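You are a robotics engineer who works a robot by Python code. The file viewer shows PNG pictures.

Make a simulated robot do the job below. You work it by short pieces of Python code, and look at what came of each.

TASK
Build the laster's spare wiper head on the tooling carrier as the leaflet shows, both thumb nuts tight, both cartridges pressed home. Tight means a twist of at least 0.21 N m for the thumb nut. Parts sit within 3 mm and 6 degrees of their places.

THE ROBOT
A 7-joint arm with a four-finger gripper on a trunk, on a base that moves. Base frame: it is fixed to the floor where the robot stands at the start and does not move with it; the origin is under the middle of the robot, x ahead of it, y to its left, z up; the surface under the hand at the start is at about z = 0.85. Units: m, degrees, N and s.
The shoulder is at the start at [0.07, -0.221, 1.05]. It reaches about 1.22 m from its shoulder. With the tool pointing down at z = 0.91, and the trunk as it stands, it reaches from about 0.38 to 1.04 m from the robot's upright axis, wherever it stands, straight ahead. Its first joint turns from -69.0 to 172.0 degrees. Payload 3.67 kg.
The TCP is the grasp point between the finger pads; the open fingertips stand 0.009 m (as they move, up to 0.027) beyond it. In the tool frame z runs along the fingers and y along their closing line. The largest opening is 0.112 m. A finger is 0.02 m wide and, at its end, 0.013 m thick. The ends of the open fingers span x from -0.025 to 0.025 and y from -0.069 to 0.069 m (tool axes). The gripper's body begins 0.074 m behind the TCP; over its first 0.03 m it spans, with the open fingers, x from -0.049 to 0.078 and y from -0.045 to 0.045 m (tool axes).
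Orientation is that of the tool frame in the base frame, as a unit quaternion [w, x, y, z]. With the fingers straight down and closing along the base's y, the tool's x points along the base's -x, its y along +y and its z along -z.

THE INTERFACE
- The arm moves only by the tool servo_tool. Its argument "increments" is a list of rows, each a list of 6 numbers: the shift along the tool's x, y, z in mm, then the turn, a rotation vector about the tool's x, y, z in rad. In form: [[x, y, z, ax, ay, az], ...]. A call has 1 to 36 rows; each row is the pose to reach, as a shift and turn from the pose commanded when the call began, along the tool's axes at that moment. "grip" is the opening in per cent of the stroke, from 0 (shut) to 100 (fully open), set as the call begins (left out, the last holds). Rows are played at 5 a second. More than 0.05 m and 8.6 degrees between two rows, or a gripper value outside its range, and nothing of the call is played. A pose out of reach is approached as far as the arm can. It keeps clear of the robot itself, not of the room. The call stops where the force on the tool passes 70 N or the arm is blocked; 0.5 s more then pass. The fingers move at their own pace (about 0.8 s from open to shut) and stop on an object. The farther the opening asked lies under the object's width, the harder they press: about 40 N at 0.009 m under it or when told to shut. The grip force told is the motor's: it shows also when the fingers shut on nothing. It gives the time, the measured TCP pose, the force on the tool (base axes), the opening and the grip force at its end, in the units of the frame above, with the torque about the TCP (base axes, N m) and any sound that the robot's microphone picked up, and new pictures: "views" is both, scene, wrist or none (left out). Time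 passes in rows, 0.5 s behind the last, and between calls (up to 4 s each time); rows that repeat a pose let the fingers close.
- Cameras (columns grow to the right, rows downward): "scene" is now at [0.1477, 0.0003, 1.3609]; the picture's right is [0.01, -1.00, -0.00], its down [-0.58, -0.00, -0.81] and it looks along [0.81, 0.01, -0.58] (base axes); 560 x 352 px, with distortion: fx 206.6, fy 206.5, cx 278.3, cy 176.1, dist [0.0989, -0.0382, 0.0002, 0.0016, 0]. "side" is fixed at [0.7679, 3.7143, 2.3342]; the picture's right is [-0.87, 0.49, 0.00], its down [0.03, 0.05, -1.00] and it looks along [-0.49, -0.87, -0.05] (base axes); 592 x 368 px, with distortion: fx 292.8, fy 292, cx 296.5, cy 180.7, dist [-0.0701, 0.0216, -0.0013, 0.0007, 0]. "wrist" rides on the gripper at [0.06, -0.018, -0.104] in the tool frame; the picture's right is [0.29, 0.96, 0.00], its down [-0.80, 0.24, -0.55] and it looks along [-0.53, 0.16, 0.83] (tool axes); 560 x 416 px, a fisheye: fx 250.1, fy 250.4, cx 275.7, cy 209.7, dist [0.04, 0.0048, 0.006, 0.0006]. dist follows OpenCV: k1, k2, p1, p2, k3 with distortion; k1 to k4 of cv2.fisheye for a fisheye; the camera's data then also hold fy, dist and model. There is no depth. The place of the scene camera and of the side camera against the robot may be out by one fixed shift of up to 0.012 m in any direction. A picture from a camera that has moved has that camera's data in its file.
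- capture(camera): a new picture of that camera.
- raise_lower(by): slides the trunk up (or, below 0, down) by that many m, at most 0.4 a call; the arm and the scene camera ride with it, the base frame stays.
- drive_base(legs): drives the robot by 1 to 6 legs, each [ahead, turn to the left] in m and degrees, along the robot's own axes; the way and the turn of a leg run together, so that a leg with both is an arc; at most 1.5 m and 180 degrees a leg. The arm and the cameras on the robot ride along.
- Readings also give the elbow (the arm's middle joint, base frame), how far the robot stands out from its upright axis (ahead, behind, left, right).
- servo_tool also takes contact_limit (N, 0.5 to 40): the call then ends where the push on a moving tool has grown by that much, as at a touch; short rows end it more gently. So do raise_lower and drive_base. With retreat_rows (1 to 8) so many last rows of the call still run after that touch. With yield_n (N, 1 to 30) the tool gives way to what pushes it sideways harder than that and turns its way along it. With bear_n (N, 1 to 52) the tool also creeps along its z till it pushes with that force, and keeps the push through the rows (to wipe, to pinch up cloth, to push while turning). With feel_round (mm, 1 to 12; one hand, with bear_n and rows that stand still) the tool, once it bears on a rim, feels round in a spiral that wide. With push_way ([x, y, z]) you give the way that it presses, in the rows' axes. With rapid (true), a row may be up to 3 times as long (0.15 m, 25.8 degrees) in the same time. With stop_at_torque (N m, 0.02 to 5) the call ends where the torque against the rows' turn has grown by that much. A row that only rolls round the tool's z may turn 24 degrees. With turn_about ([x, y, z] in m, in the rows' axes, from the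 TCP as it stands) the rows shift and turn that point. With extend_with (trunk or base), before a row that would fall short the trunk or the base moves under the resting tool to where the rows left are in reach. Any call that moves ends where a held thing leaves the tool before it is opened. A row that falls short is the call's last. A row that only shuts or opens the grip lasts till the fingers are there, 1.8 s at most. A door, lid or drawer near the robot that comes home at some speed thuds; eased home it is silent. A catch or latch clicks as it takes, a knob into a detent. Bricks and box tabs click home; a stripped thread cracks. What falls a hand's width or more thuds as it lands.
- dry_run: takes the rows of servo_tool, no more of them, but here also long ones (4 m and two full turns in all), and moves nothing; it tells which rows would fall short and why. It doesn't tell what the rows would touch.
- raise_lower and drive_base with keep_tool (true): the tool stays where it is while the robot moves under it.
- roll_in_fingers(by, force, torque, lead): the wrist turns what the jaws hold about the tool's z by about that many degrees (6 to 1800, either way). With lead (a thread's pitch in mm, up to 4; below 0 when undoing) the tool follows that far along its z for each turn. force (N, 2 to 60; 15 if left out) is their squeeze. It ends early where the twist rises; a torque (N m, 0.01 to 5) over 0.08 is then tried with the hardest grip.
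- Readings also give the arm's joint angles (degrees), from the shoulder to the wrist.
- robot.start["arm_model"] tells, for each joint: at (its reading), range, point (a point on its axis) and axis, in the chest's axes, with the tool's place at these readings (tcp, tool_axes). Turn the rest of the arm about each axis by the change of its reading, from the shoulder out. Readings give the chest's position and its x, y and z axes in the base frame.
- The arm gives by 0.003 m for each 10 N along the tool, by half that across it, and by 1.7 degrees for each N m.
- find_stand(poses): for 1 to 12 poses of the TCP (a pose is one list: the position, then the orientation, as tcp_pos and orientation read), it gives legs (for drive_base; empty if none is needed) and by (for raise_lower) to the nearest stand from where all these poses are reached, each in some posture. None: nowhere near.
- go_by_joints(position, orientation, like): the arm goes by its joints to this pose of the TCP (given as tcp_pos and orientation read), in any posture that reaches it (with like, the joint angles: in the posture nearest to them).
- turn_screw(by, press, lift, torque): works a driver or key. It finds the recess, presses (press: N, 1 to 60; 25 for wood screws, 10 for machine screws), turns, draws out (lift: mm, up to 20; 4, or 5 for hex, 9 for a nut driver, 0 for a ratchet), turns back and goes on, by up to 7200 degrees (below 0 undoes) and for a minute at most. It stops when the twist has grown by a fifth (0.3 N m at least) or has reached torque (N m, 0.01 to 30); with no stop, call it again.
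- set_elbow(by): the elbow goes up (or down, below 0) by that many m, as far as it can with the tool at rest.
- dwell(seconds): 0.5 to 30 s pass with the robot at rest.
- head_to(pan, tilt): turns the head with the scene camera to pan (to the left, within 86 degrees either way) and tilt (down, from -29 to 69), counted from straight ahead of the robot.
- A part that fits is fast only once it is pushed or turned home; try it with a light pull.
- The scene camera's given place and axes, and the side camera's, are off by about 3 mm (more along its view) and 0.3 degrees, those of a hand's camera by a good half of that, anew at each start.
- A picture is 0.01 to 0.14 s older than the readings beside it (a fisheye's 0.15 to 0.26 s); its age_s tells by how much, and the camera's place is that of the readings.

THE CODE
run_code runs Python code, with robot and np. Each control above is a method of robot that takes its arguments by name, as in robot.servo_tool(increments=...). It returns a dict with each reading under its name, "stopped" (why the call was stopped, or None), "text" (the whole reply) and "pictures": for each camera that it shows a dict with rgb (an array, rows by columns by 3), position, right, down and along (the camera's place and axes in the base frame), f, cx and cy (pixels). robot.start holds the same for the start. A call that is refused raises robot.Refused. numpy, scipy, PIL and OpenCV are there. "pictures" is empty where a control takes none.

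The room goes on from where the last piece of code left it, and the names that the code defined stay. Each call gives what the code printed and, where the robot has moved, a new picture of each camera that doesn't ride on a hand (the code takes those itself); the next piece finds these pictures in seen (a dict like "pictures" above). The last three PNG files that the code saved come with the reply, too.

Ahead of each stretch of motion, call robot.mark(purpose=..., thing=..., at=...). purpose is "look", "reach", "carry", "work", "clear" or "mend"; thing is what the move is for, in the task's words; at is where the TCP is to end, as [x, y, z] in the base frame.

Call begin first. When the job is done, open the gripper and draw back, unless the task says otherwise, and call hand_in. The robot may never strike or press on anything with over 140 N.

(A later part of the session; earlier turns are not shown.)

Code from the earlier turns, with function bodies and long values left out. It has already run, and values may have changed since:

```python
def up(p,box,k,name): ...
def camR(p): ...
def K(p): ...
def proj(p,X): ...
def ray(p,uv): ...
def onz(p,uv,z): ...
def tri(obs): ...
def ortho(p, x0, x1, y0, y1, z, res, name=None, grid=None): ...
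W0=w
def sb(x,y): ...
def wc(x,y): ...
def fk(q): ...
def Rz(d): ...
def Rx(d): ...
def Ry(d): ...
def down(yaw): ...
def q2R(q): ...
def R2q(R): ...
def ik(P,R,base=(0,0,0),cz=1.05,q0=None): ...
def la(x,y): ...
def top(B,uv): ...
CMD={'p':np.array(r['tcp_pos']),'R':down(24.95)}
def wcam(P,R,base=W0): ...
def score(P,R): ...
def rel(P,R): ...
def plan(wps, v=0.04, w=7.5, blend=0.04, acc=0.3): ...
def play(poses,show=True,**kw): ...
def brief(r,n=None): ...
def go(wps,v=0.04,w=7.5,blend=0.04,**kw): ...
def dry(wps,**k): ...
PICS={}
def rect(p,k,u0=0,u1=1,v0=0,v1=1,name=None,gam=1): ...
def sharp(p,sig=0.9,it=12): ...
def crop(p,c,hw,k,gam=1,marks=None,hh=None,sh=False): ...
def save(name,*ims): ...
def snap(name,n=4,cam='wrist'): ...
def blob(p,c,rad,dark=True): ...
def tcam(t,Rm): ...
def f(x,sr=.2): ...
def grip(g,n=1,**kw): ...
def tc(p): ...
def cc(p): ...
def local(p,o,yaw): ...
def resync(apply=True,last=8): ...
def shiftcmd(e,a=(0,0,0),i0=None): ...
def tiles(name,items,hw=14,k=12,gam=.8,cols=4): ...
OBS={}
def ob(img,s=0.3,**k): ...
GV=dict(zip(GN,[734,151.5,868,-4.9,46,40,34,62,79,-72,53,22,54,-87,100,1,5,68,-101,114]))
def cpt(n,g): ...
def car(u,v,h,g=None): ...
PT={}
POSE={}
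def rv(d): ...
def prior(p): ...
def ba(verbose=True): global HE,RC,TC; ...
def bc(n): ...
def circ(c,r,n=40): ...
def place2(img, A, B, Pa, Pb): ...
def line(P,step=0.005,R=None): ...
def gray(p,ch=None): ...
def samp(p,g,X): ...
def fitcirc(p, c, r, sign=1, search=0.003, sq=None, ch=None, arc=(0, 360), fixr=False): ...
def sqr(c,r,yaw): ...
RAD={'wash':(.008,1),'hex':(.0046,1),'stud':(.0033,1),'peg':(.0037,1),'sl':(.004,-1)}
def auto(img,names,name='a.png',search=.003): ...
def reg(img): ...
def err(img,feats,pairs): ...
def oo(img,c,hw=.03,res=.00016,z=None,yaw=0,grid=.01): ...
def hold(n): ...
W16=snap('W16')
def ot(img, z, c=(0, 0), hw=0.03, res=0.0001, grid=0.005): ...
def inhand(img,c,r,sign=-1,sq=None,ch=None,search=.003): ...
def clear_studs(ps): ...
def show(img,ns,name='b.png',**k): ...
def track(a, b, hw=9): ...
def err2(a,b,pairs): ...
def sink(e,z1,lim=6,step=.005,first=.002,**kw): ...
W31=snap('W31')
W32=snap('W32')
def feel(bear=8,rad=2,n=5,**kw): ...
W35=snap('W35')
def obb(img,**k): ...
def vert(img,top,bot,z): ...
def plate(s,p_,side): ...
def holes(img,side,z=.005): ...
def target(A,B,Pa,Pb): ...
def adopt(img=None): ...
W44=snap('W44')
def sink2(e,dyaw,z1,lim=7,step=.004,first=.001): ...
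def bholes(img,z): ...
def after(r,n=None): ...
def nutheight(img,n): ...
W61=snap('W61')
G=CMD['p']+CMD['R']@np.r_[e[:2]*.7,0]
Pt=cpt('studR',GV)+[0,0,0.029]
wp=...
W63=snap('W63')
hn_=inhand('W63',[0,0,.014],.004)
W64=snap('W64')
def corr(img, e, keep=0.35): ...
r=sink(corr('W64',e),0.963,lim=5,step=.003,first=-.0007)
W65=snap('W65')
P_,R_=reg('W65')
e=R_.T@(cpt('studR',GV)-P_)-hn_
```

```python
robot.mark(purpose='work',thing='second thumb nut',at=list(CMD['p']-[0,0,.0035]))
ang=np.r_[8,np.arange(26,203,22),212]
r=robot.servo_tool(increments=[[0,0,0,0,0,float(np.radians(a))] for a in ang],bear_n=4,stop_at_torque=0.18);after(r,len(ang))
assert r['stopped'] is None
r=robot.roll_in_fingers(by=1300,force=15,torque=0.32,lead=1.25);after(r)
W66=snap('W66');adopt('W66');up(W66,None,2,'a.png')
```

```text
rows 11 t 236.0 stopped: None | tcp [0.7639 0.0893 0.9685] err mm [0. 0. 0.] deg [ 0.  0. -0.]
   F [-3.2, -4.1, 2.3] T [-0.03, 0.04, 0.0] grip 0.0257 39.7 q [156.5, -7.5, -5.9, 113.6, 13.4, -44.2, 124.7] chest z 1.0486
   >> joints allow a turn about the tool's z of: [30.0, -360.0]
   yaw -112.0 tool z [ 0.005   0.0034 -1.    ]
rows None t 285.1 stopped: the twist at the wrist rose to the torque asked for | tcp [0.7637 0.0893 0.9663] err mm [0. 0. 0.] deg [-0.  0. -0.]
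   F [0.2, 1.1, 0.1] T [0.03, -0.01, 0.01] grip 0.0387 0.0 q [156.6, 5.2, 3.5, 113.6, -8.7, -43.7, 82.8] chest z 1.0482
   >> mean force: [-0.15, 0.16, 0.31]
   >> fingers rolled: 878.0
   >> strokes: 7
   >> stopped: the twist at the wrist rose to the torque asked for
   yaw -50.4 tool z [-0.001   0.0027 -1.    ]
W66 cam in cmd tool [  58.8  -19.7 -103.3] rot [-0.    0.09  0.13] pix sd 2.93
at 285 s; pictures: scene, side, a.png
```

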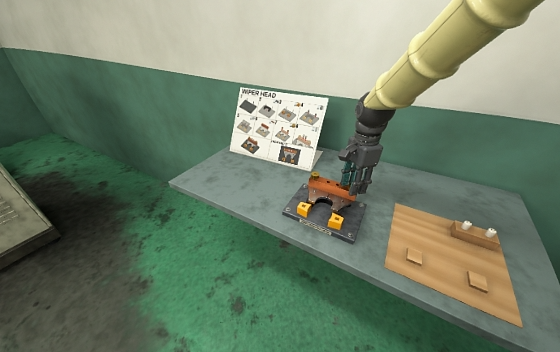

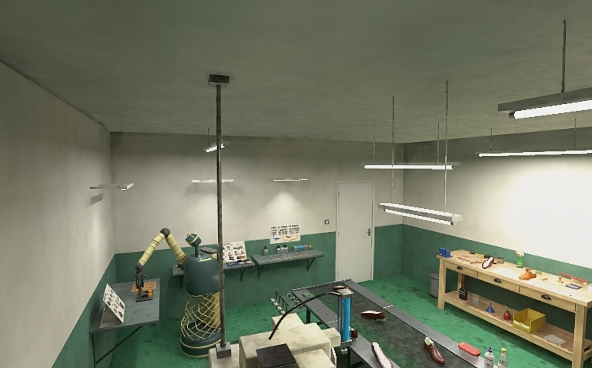

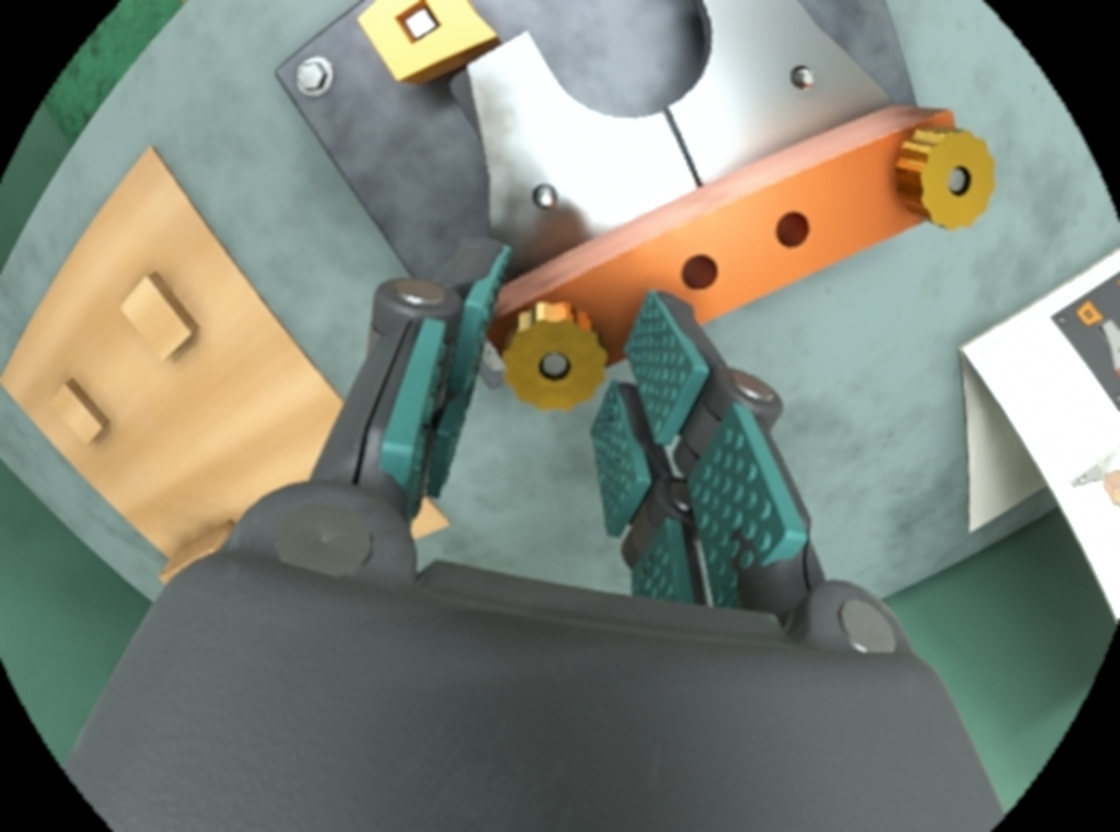

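```python
W66=snap('W66');auto('W66',['washNR','pegR','studR'],None);P_,R_=reg('W66');nutheight('W66','studR');nutheight('W66','studL')
RAD['bore']=(.0052,-1)
PT['boreA']=car(34.8,14.4,66);PT['boreB']=car(34.8,-15.4,66)
for im in('W54','W60','W66'):
    for n in('boreA','boreB'):
        c,r_,res,con=fitcirc(bc(im),PT[n],.0052,-1,.0015,ch=[1,0,-1] if im=='W60' else None);OBS[(im,n)]=(proj(bc(im),c),.25)
ba(False)
for n in('boreA','boreB'): print(n,PT[n],Rz(-GV['yaw'])@(PT[n]-car(0,0,0))*1000)
save('a.png',crop(W61,(333,26),26,9,1),crop(W44,(28,87),26,9,1),crop(W44,(37,163),26,9,1))
save('b.png',crop(W32,(45,248),26,9,1),crop(W35,(24,280),26,9,1),crop(W0,(262,166),26,9,1))
```

```text
W66 cam in cmd tool [  59.5  -19.2 -103.7] rot [-0.01  0.1   0.09] pix sd 3.77
  washNR [-1.47 -0.87] r 7.69 res 0.12 con 48 
  pegR [-1.53 -0.48] r 3.71 res 0.09 con 99 
  studR [-0.32 -0.84] r 3.03 res 0.09 con 36 
W66 n 3 vs cmd [ 0.87  0.44 -1.17] [-0.   -0.06  0.  ] max res 0.9
nut top over stud top mm [1.1446] resid [ 0.0792 -0.0007] r 0.004047201466868913
nut top over stud top mm [1.4918] resid [-0.1142  0.4047] r 0.003969685840663295
W9 [ 1.01  0.56  0.63  0.01 -0.09  0.01] vs cmd (array([ 1.7, -0.1, -0.6]), array([-0.12, -0.19, -0.12])) [('pinR', array([0.1, 0.8]))]
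W66 [ 0.85  0.45 -0.82 -0.   -0.04 -0.01] vs cmd (array([ 0.8,  0.4, -0.8]), array([-0.  , -0.04, -0.01])) []
HE [-1.15  0.56  0.02 -0.02 -0.08 -0.04 25.12  5.08  9.   26.23 45.74  0.6 ] [0.16 0.14 0.66 0.04 0.04 0.04]
{'x': (735.75, 0.13), 'y': (153.63, 0.12), 'z': (869.23, 0.71), 'yaw': (-4.83, 0.04), 'pinv': (45.99, 0.11), 'pinh': (40.43, 0.49), 'studu': (33.95, 0.11), 'studv': (62.02, 0.09), 'studh': (80.04, 0.25), 'pegu': (-71.97, 0.13), 'pegv': (53.07, 0.08), 'pegh': (22.02, 0.26), 'sF': (53.91, 0.12), 'sN': (-85.99, 0.12), 'sv': (99.95, 0.09), 'wh': (1.44, 0.23), 'hh': (5.6, 0.25), 'cF': (66.99, 0.31), 'cN': (-99.18, 0.25), 'cv': (112.83, 0.23)}
boreA [0.7714 0.1654 0.9344] [34.4924 14.7191 65.1935]
boreB [0.7689 0.1354 0.9345] [ 34.5212 -15.3472  65.2259]
crop origin 307 0 k 9
crop origin 2 61 k 9
crop origin 11 137 k 9
crop origin 19 222 k 9
crop origin -2 254 k 9
crop origin 236 140 k 9
at 285 s; pictures: a.png, b.png
```

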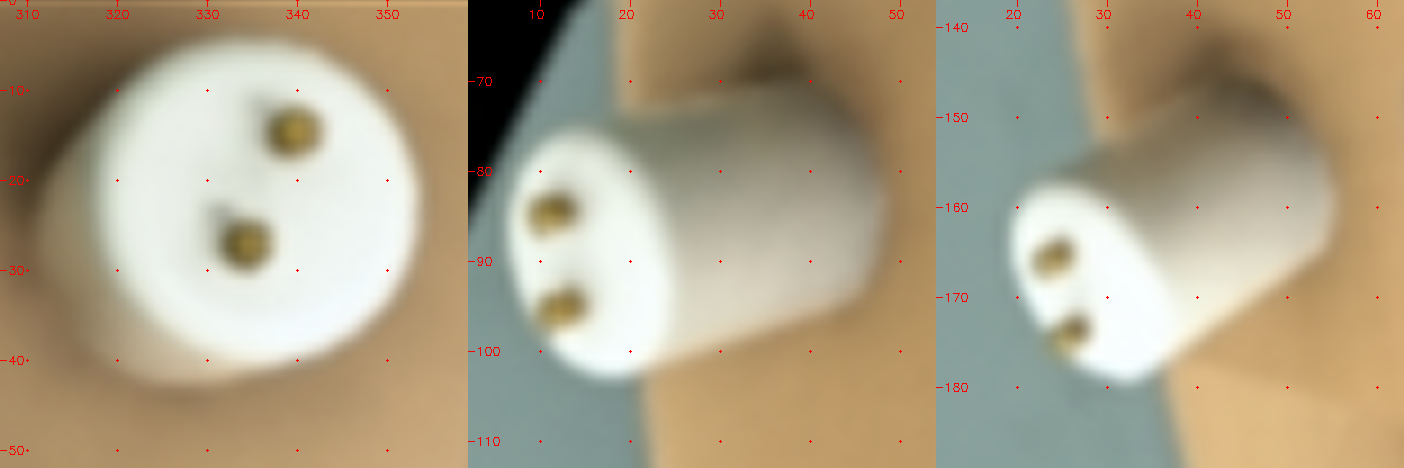

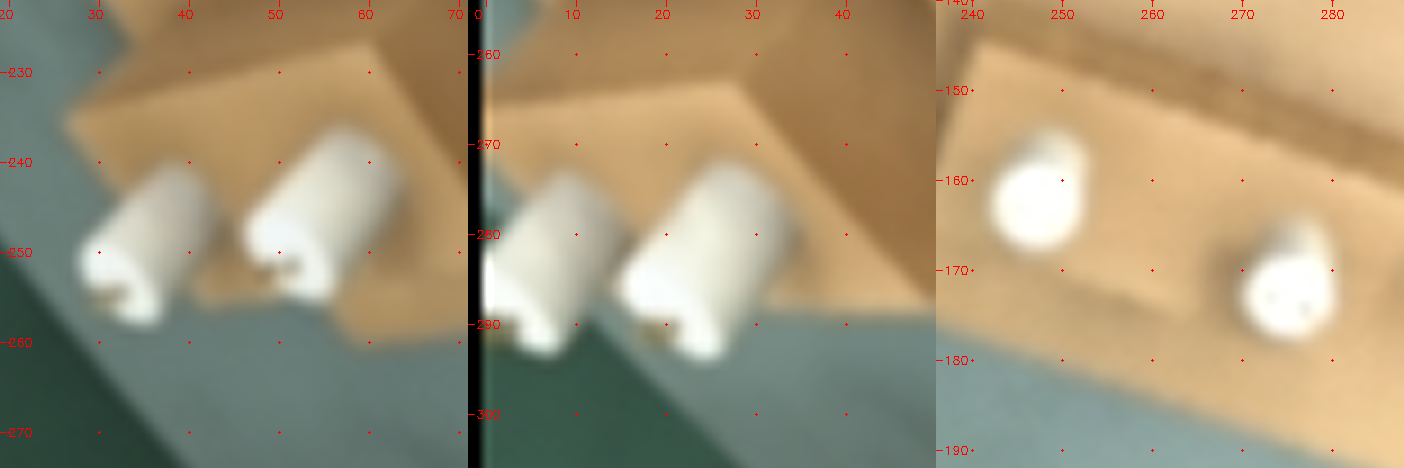

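```python
c1=tri([(bc(i),u) for i,u in(('W61',(335.7,22.2)),('W44',(28.7,168.3)),('W32',(51.3,249.8)),('W35',(20.7,288)),('W0',(275.2,172.8)))])
c2=tri([(bc(i),u) for i,u in(('W44',(15.3,89.2)),('W32',(32.4,253)),('W0',(247.2,162.7)))]);print(c1,c2,sep='\n')
PT['car1']=c1[0];PT['car2']=c2[0]
print(fitcirc(bc('W61'),c1[0],.008,1,.002))
a=onz(bc('W61'),(340,14.7),c1[0][2]+.002);b=onz(bc('W61'),(334.7,27.2),c1[0][2]+.002);print('terminals',np.degrees(np.arctan2(*(b-a)[1::-1])))
a=onz(bc('W44'),(10.3,85),c1[0][2]+.002);b=onz(bc('W44'),(11.3,95.3),c1[0][2]+.002);print('terminals',np.degrees(np.arctan2(*(b-a)[1::-1])))
print('holder top',tri([(bc('W61'),(347,76.5)),(bc('W35'),(28,263.3)),(bc('W32'),(60,226.5))]))
p=bc('W44');save('a.png',*[crop(p,proj(p,c-[0,0,.01]),28,10,1,marks=[circ(c,.008),circ(c-[0,0,.020],.008)]) for c in(c2[0],c1[0])])
_=rect(sharp(bc('W2')),12,.74,1,0.3,.62,'b.png')
save('c.png',crop(W31,(505,285),45,7,1),crop(W16,(85,270),45,7,1))
```

```text
(array([ 0.7936, -0.2123,  0.9009]), [array([-0.46, -0.55]), array([ 0.49, -0.64]), array([0.15, 0.13]), array([-0.29,  0.4 ]), array([ 0.37, -0.15])])
(array([ 0.7893, -0.2622,  0.9015]), [array([ 0.87, -0.26]), array([-0.12,  0.24]), array([0.08, 0.14])])
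(array([ 0.7934, -0.2121,  0.9009]), np.float64(0.007856844865714556), 0.11681152528077975, 52.94560241699219)
terminals 84.9577983619085
terminals 84.62714420158328
holder top (array([ 0.7761, -0.1912,  0.8816]), [array([-0.79, -0.03]), array([-0.54, -0.29]), array([0.18, 0.11])])
crop origin 1 57 k 10
crop origin 12 133 k 10
crop origin 460 240 k 7
crop origin 40 225 k 7
at 285 s; pictures: a.png, b.png, c.png
```

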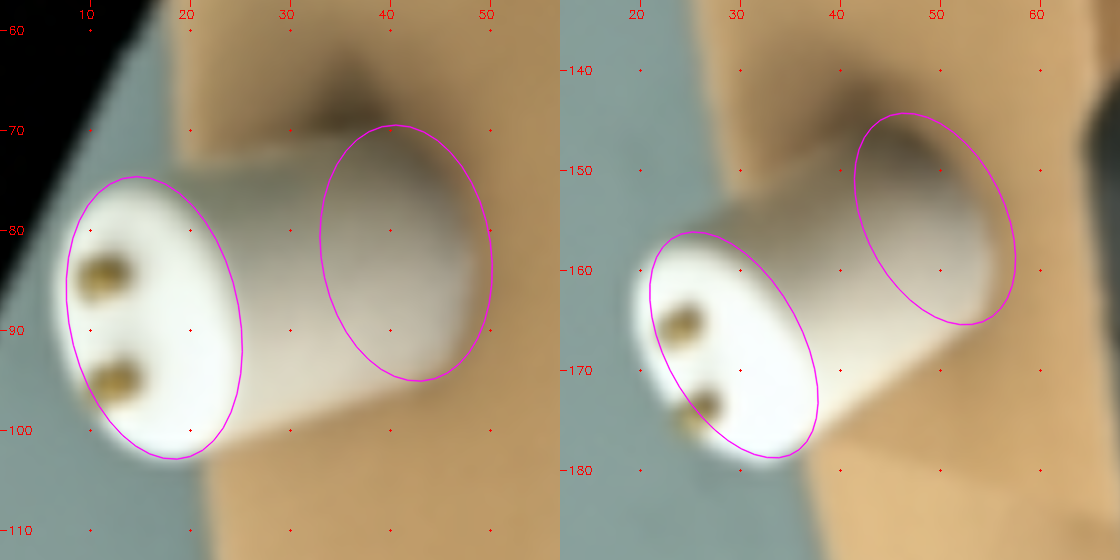

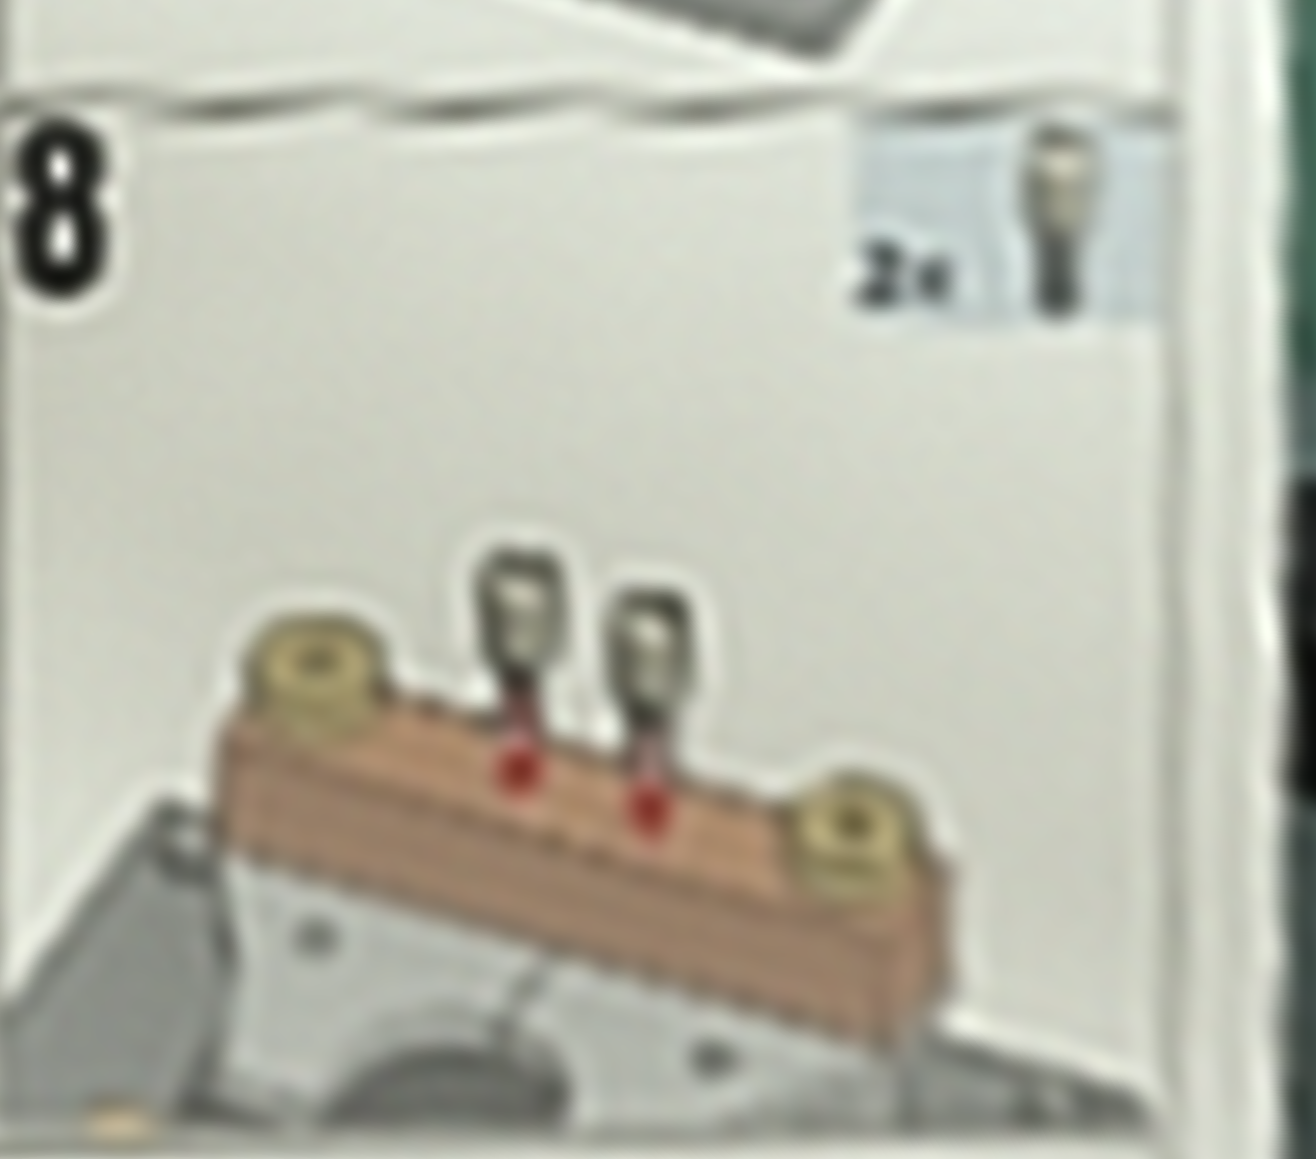

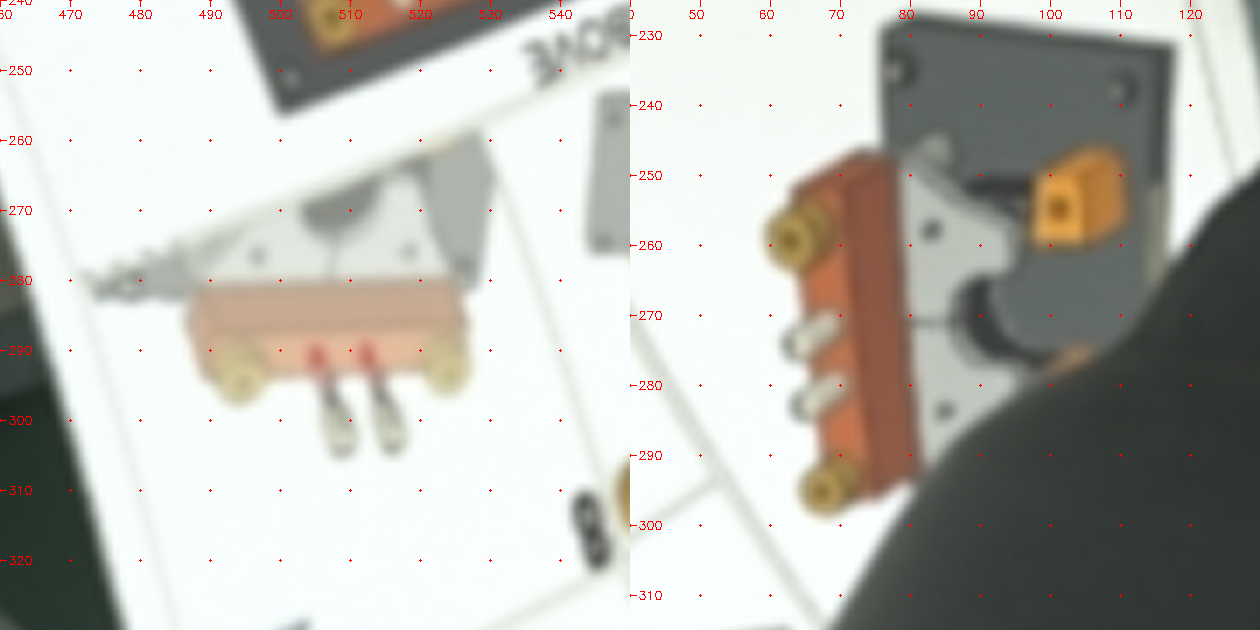

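```python
shiftcmd(np.array([.0006,.0003,-.0006]))
PT['car1']=np.array([.7935,-.2122,.9013]);PT['car2']=np.array([.7893,-.2621,.9013]);YC=GV['yaw']
Gc=np.r_[PT['car1'][:2],0.910]
robot.mark(purpose='reach',thing='first cartridge',at=list(Gc))
wp=[(np.r_[CMD['p'][:2],1.01],CMD['R'],0.02,0.03),([0.79,-0.13,1.005],down(YC),0.06),(Gc+[0,0,0.055],down(YC),0.02),(Gc+[0,0,0.028],down(YC))]
r=go(wp)
W67=snap('W67');W67=snap('W67');up(W67,None,2,'a.png');RAD['car']=(.0078,1);auto('W67',['car1'],'b.png');P_,R_=reg('W67');e=R_.T@(PT['car1']-P_);print(e)
```

```text
rows 14 t 288.4 stopped: None | tcp [ 0.7955 -0.2119  0.9395] err mm [2.  0.3 1.5] deg [ 0.23 -0.01  0.24]
   F [0.2, -0.9, 0.1] T [-0.01, 0.03, -0.02] grip 0.0387 0.1 q [167.9, 31.5, -16.4, 117.2, -36.3, -46.5, 31.3] chest z 1.0486
   >> joints allow a turn about the tool's z of: [220.0, -210.0]
W67 cam in cmd tool [  59.3  -20.  -104.2] rot [-0.16  0.07 -0.16] pix sd 1.45
W67 cam in cmd tool [  59.3  -20.  -104.2] rot [-0.16  0.07 -0.16] pix sd 5.28
  car1 [-0.98 -0.01] r 7.76 res 0.13 con 41 
W67 n 1 vs cmd [ 1.67 -0.17  0.79] [ 0.14 -0.02  0.15] max res 0.5
[ 0.0017 -0.0001  0.0375]
at 288 s; pictures: scene, side, a.png, b.png
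```

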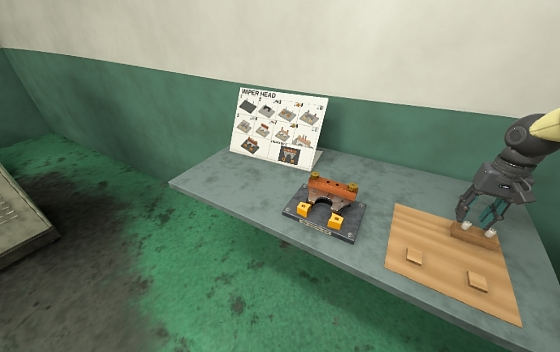

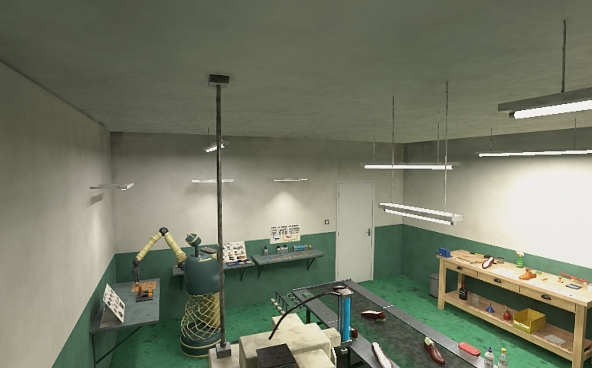

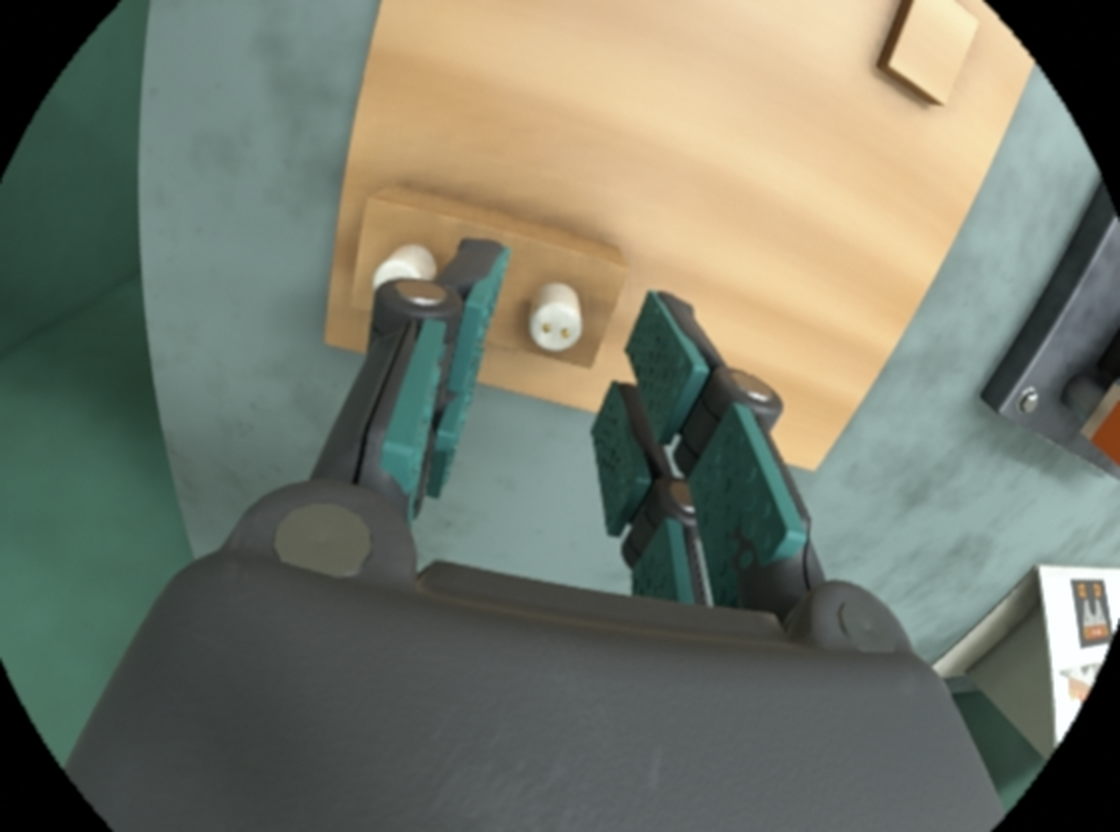

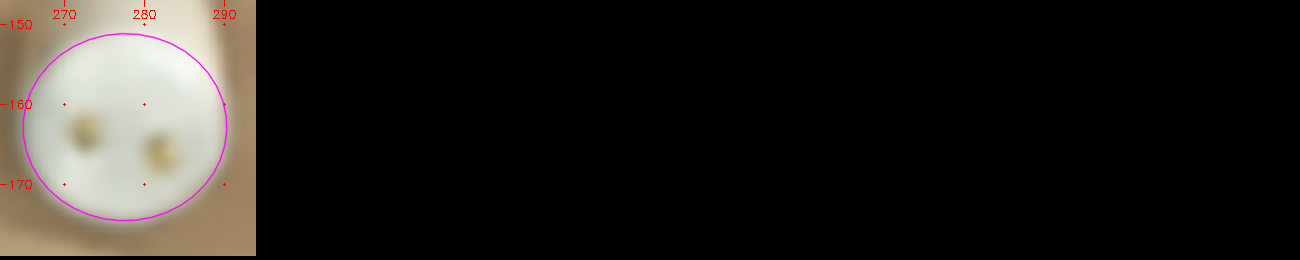

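```python
G=CMD['p']+CMD['R']@np.r_[corr('W67',e,.5)[:2],0];G[2]=0.9098
r=go([(G,down(YC))],v=0.02,grip=26)
r=grip(0);assert .009<r['grip_width']<.017
snap('W68',2);hc=inhand('W68',[0,0,.009],.0078,sign=1)
robot.mark(purpose='carry',thing='first cartridge',at=list(PT['boreA']+[0,0,.029]))
r=play(line(CMD['p']+[0,0,.035]),contact_limit=12)
W69=snap('W69');hc=inhand('W69',[0,0,.009],.0078,sign=1);save('a.png',crop(W69,(270,165),90,6,.9,hh=70))
S69=snap('S69',3,'scene');save('b.png',crop(S69,(475,218),35,12,.9))
```

```text
rows 5 t 289.8 stopped: None | tcp [ 0.7916 -0.2122  0.9112] err mm [-1.   0.   1.4] deg [ 0.23 -0.01  0.24]
   F [-0.2, -0.1, -0.3] T [-0.01, -0.01, 0.03] grip 0.0292 0.0 q [165.7, 31.9, -16.7, 118.4, -37.6, -43.1, 32.4] chest z 1.0491
   >> joints allow a turn about the tool's z of: [220.0, -220.0]
rows 1 t 290.6 stopped: None | tcp [ 0.792  -0.2117  0.9105] err mm [-0.6  0.5  0.7] deg [ 0.11 -0.12  0.24]
   F [2.2, -1.0, -0.9] T [-0.02, -0.09, 0.0] grip 0.0127 39.6 q [165.6, 31.9, -16.7, 118.3, -37.6, -43.0, 32.4] chest z 1.0499
   >> mean force: [1.21, -0.51, -0.18]
   >> joints allow a turn about the tool's z of: [220.0, -220.0]
W68 cam in cmd tool [  60.6  -18.1 -104.1] rot [-0.27  0.03 -0.14] pix sd 5.2
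  in hand [-0.11  0.09  9.  ] r 7.84 res 0.45 con 16
rows 8 t 292.6 stopped: None | tcp [ 0.7923 -0.2118  0.9466] err mm [-0.3  0.4  1.8] deg [ 0.11 -0.    0.24]
   F [0.0, 0.7, -0.4] T [0.0, 0.0, -0.01] grip 0.0123 40.1 q [168.7, 31.4, -16.4, 117.4, -36.2, -47.1, 31.4] chest z 1.0486
   >> joints allow a turn about the tool's z of: [220.0, -200.0]
W69 cam in cmd tool [  60.4  -18.9 -104.2] rot [-0.25  0.1  -0.21] pix sd 3.08
  in hand [-0.45 -0.39  9.  ] r 7.97 res 0.44 con 11
crop origin 180 95 k 6
crop origin 440 183 k 12
at 293 s; pictures: scene, side, a.png, b.png
```

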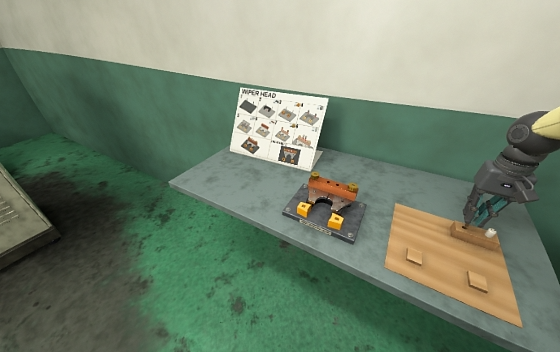

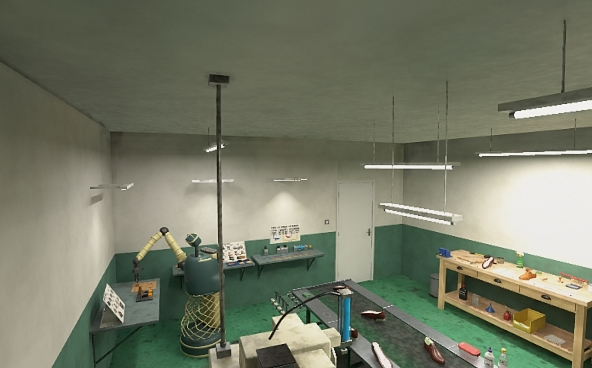

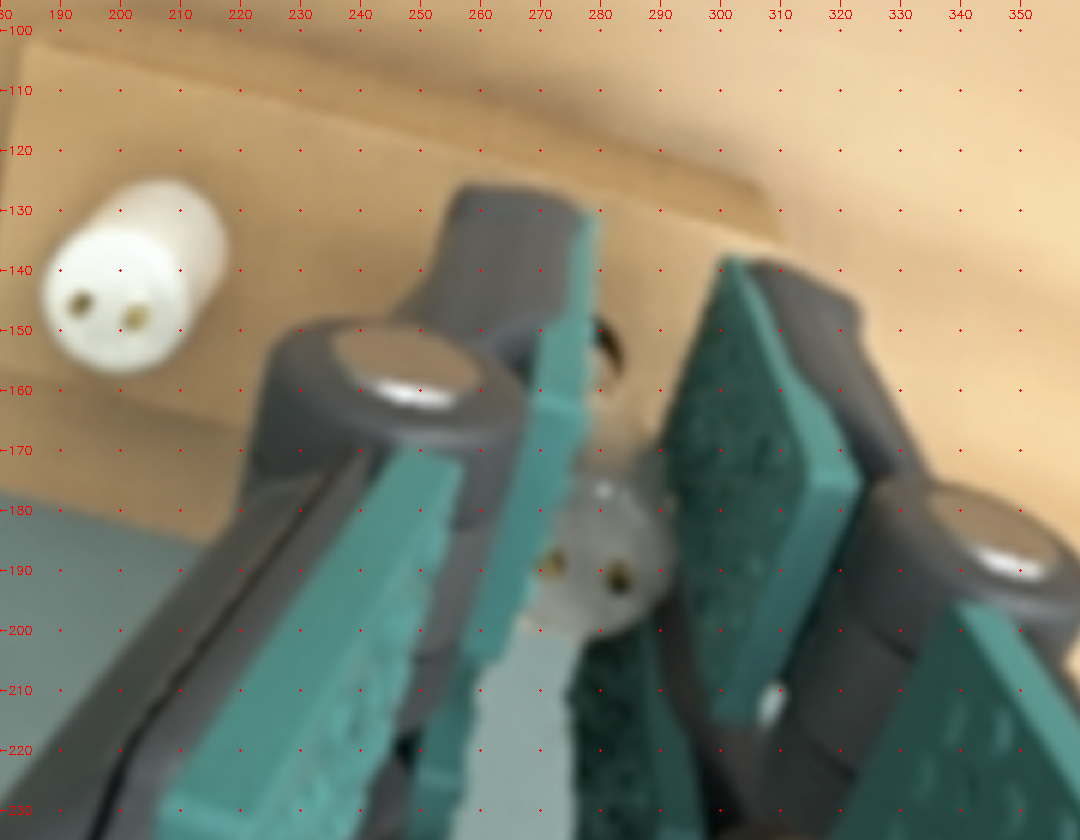

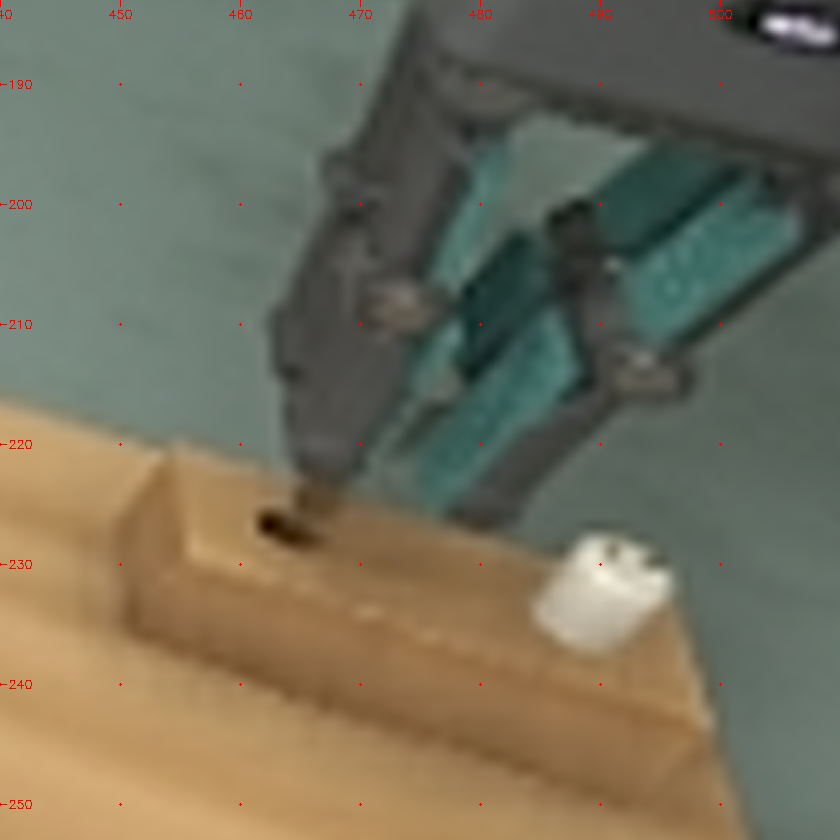

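```python
auto('W69',['car2'],None);c2b=onz(bc('W69') if 'W69' in POSE else wcam(*prior(W69)[:2],base=W69),OBS[('W69','car2')][0],.9013);print(c2b)
Pt=PT['boreA']+[0,0,.062]
wp=[(np.r_[CMD['p'][:2],1.02],CMD['R'],0.05,0.03),(Pt+[0,0,0.04],down(YC),0.02),(Pt,down(YC),None,0.02)]
r=go(wp,v=0.035)
W70=snap('W70');W70=snap('W70');up(W70,None,2,'a.png')
auto('W70',['pegR','pegL','washNR','washNL','studL','studR'],'c.png',search=.0025);P_,R_=reg('W70')
hc=np.array([0,0,.057]);e=R_.T@(PT['boreA']-P_)-hc;print(e*1000)
S70=snap('S70',3,'scene');save('b.png',crop(S70,(328,172),22,16,.8),crop(W70,(280,165),44,8,.8,marks=[proj(tc(W70),circ([0,0,.057],.005)),proj(tc(W70),circ([0,0,.009],.008))]))
```

```text
car2 [ 1.38 -0.3 ] r 7.99 res 0.21 con 43 
[ 0.7907 -0.2624  0.9013]
rows 17 t 296.5 stopped: None | tcp [0.7702 0.1671 0.9956] err mm [-1.2  1.7 -0.8] deg [-0.11  0.    0.13]
   F [0.0, 0.6, 0.2] T [-0.01, 0.02, 0.03] grip 0.0123 39.7 q [155.4, -0.9, 6.7, 106.5, -2.7, -49.0, 37.7] chest z 1.0482
   >> joints allow a turn about the tool's z of: [60.0, -260.0]
W70 cam in cmd tool [  61.7  -17.8 -104.3] rot [ 0.05  0.04 -0.12] pix sd 5.5
W70 cam in cmd tool [  61.7  -17.8 -104.3] rot [ 0.05  0.04 -0.12] pix sd 3.22
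  pegR [-0.45 -2.47] r 4.81 res 0.65 con 1 LEFT OUT
  pegL [0.64 0.08] r 3.62 res 0.04 con 96 
  washNR [ 2.33 -2.64] r 6.81 res 1.17 con 1 LEFT OUT
  washNL [0.96 0.05] r 7.68 res 0.05 con 51 
  studL [ 1.04 -1.15] r 2.57 res 0.56 con 7 LEFT OUT
  studR [ 0.59 -0.32] r 2.89 res 0.05 con 63 
W70 n 3 vs cmd [-1.45  0.98 -0.46] [-0.05  0.03  0.16] max res 0.8
[-1.5487 -0.8036  4.5356]
crop origin 306 150 k 16
crop origin 236 121 k 8
at 296 s; pictures: scene, side, a.png, c.png, b.png
```

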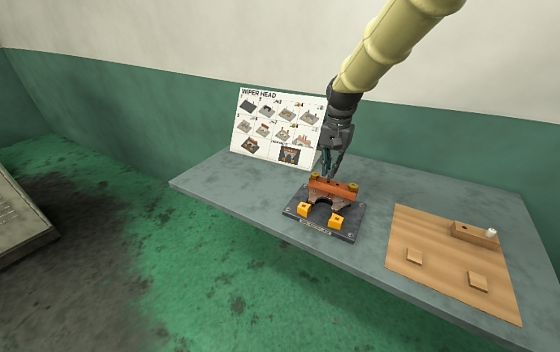

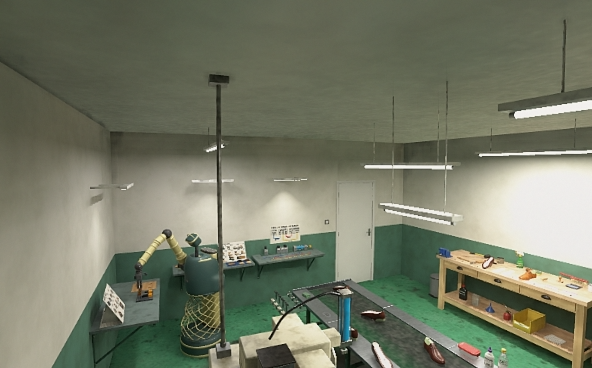

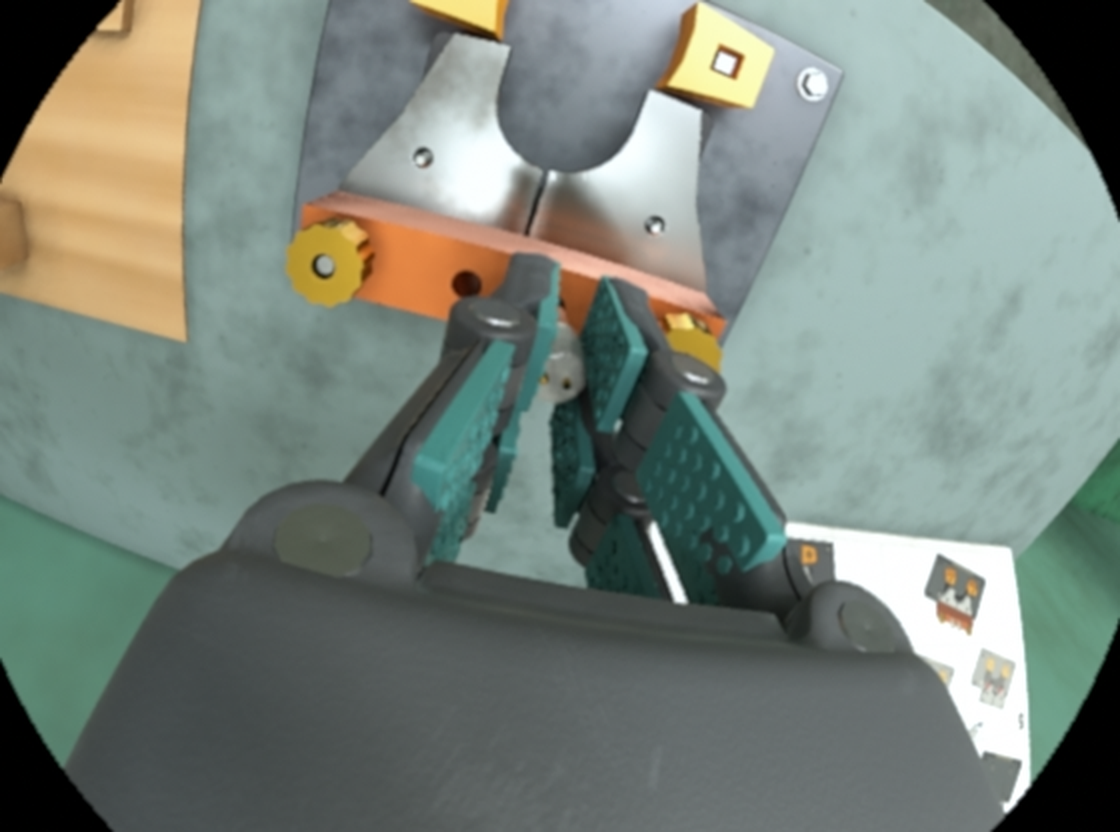

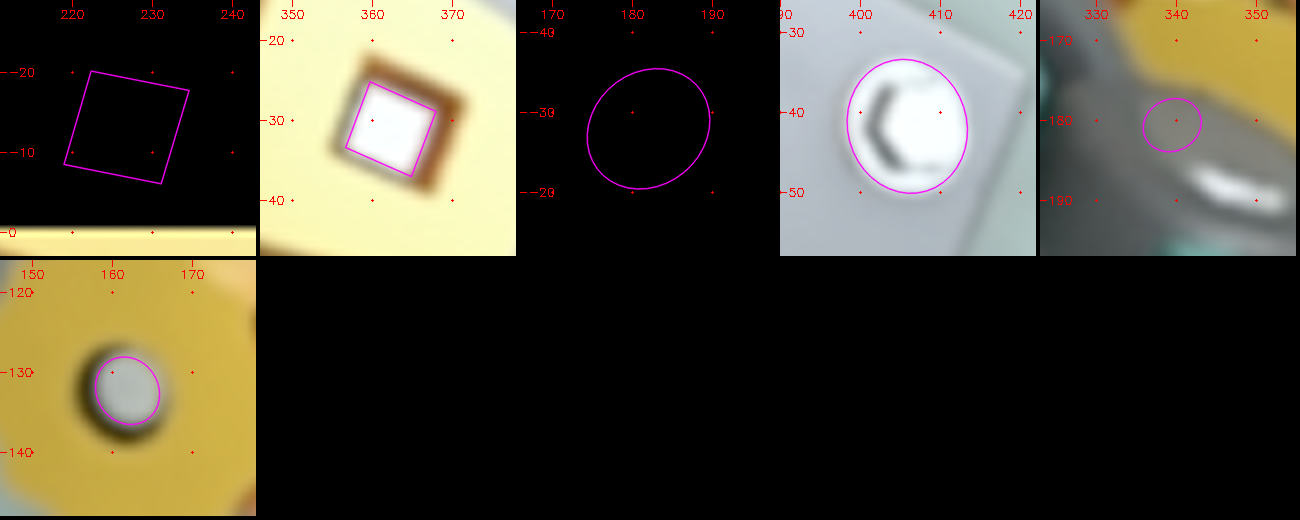

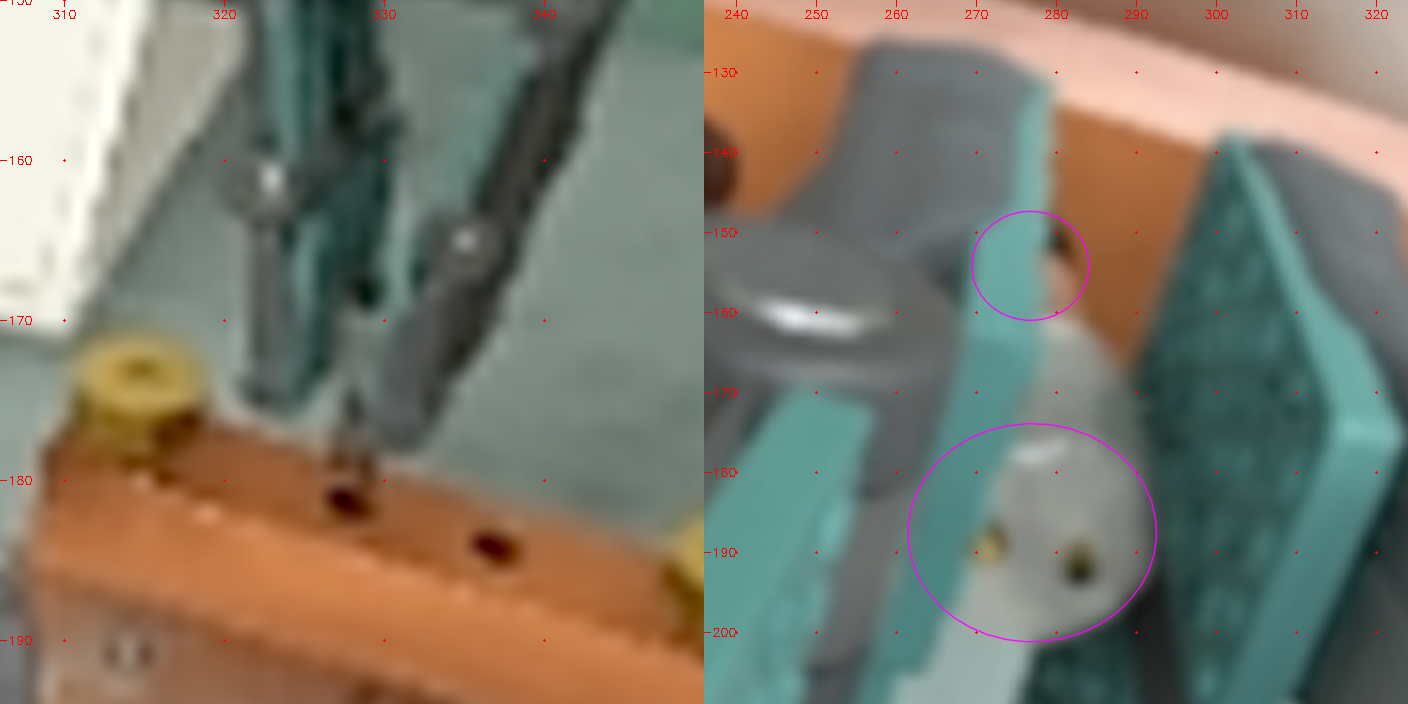

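```python
auto('W70',['boreB'],None,search=.0015);P_,R_=reg('W70');e=R_.T@(PT['boreA']-P_)-hc;print(e*1000)
r=sink(corr('W70',e),0.960,lim=6,step=.004,first=.002)
FC=['pegL','washNL','studR','boreB']
W71=snap('W71');auto('W71',FC,None,search=.002);P_,R_=reg('W71');e=R_.T@(PT['boreA']-P_);print(e*1000)
S71=snap('S71',3,'scene');save('b.png',crop(S71,(328,175),22,16,.8),crop(W71,(280,165),44,8,.8))
```

```text
boreB [-0.2 -0.4] r 5.11 res 0.09 con 38 
W70 n 4 vs cmd [-1.43  1.14 -0.43] [-0.06  0.02  0.18] max res 1.1
[-1.5271 -0.9463  4.5737]
rows 10 t 297.8 stopped: stopped in row 4: the force on the tool changed by as much as was asked; the commanded pose now lies on the row's line, as far along as the tool got | tcp [0.7719 0.1676 0.9902] err mm [ 0.   2.5 -0. ] deg [-0.11  0.    0.13]
   F [-0.1, -0.6, 1.0] T [0.01, 0.0, 0.01] grip 0.0123 39.6 q [154.8, -1.0, 6.5, 106.5, -2.7, -48.5, 37.6] chest z 1.0481
   >> joints allow a turn about the tool's z of: [60.0, -260.0]
   >> stopped in row 4: the force on the tool changed by as much as was asked; the commanded pose now lies on the row's line, as far along as the tool got
W71 cam in cmd tool [  60.6  -16.6 -104. ] rot [ 0.06  0.07 -0.24] pix sd 2.08
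  pegL [-0.37 -0.  ] r 3.64 res 0.03 con 99 
  washNL [-0.08 -0.02] r 7.7 res 0.08 con 50 
  studR [-0.26 -0.54] r 2.94 res 0.06 con 65 
  boreB [-0.44 -0.67] r 5.12 res 0.12 con 40 
W71 n 4 vs cmd [ 0.21  1.93 -0.33] [-0.07 -0.01  0.22] max res 1.1
[ 0.6062 -1.5859 55.4421]
crop origin 306 153 k 16
crop origin 236 121 k 8
at 298 s; pictures: scene, side, b.png
```

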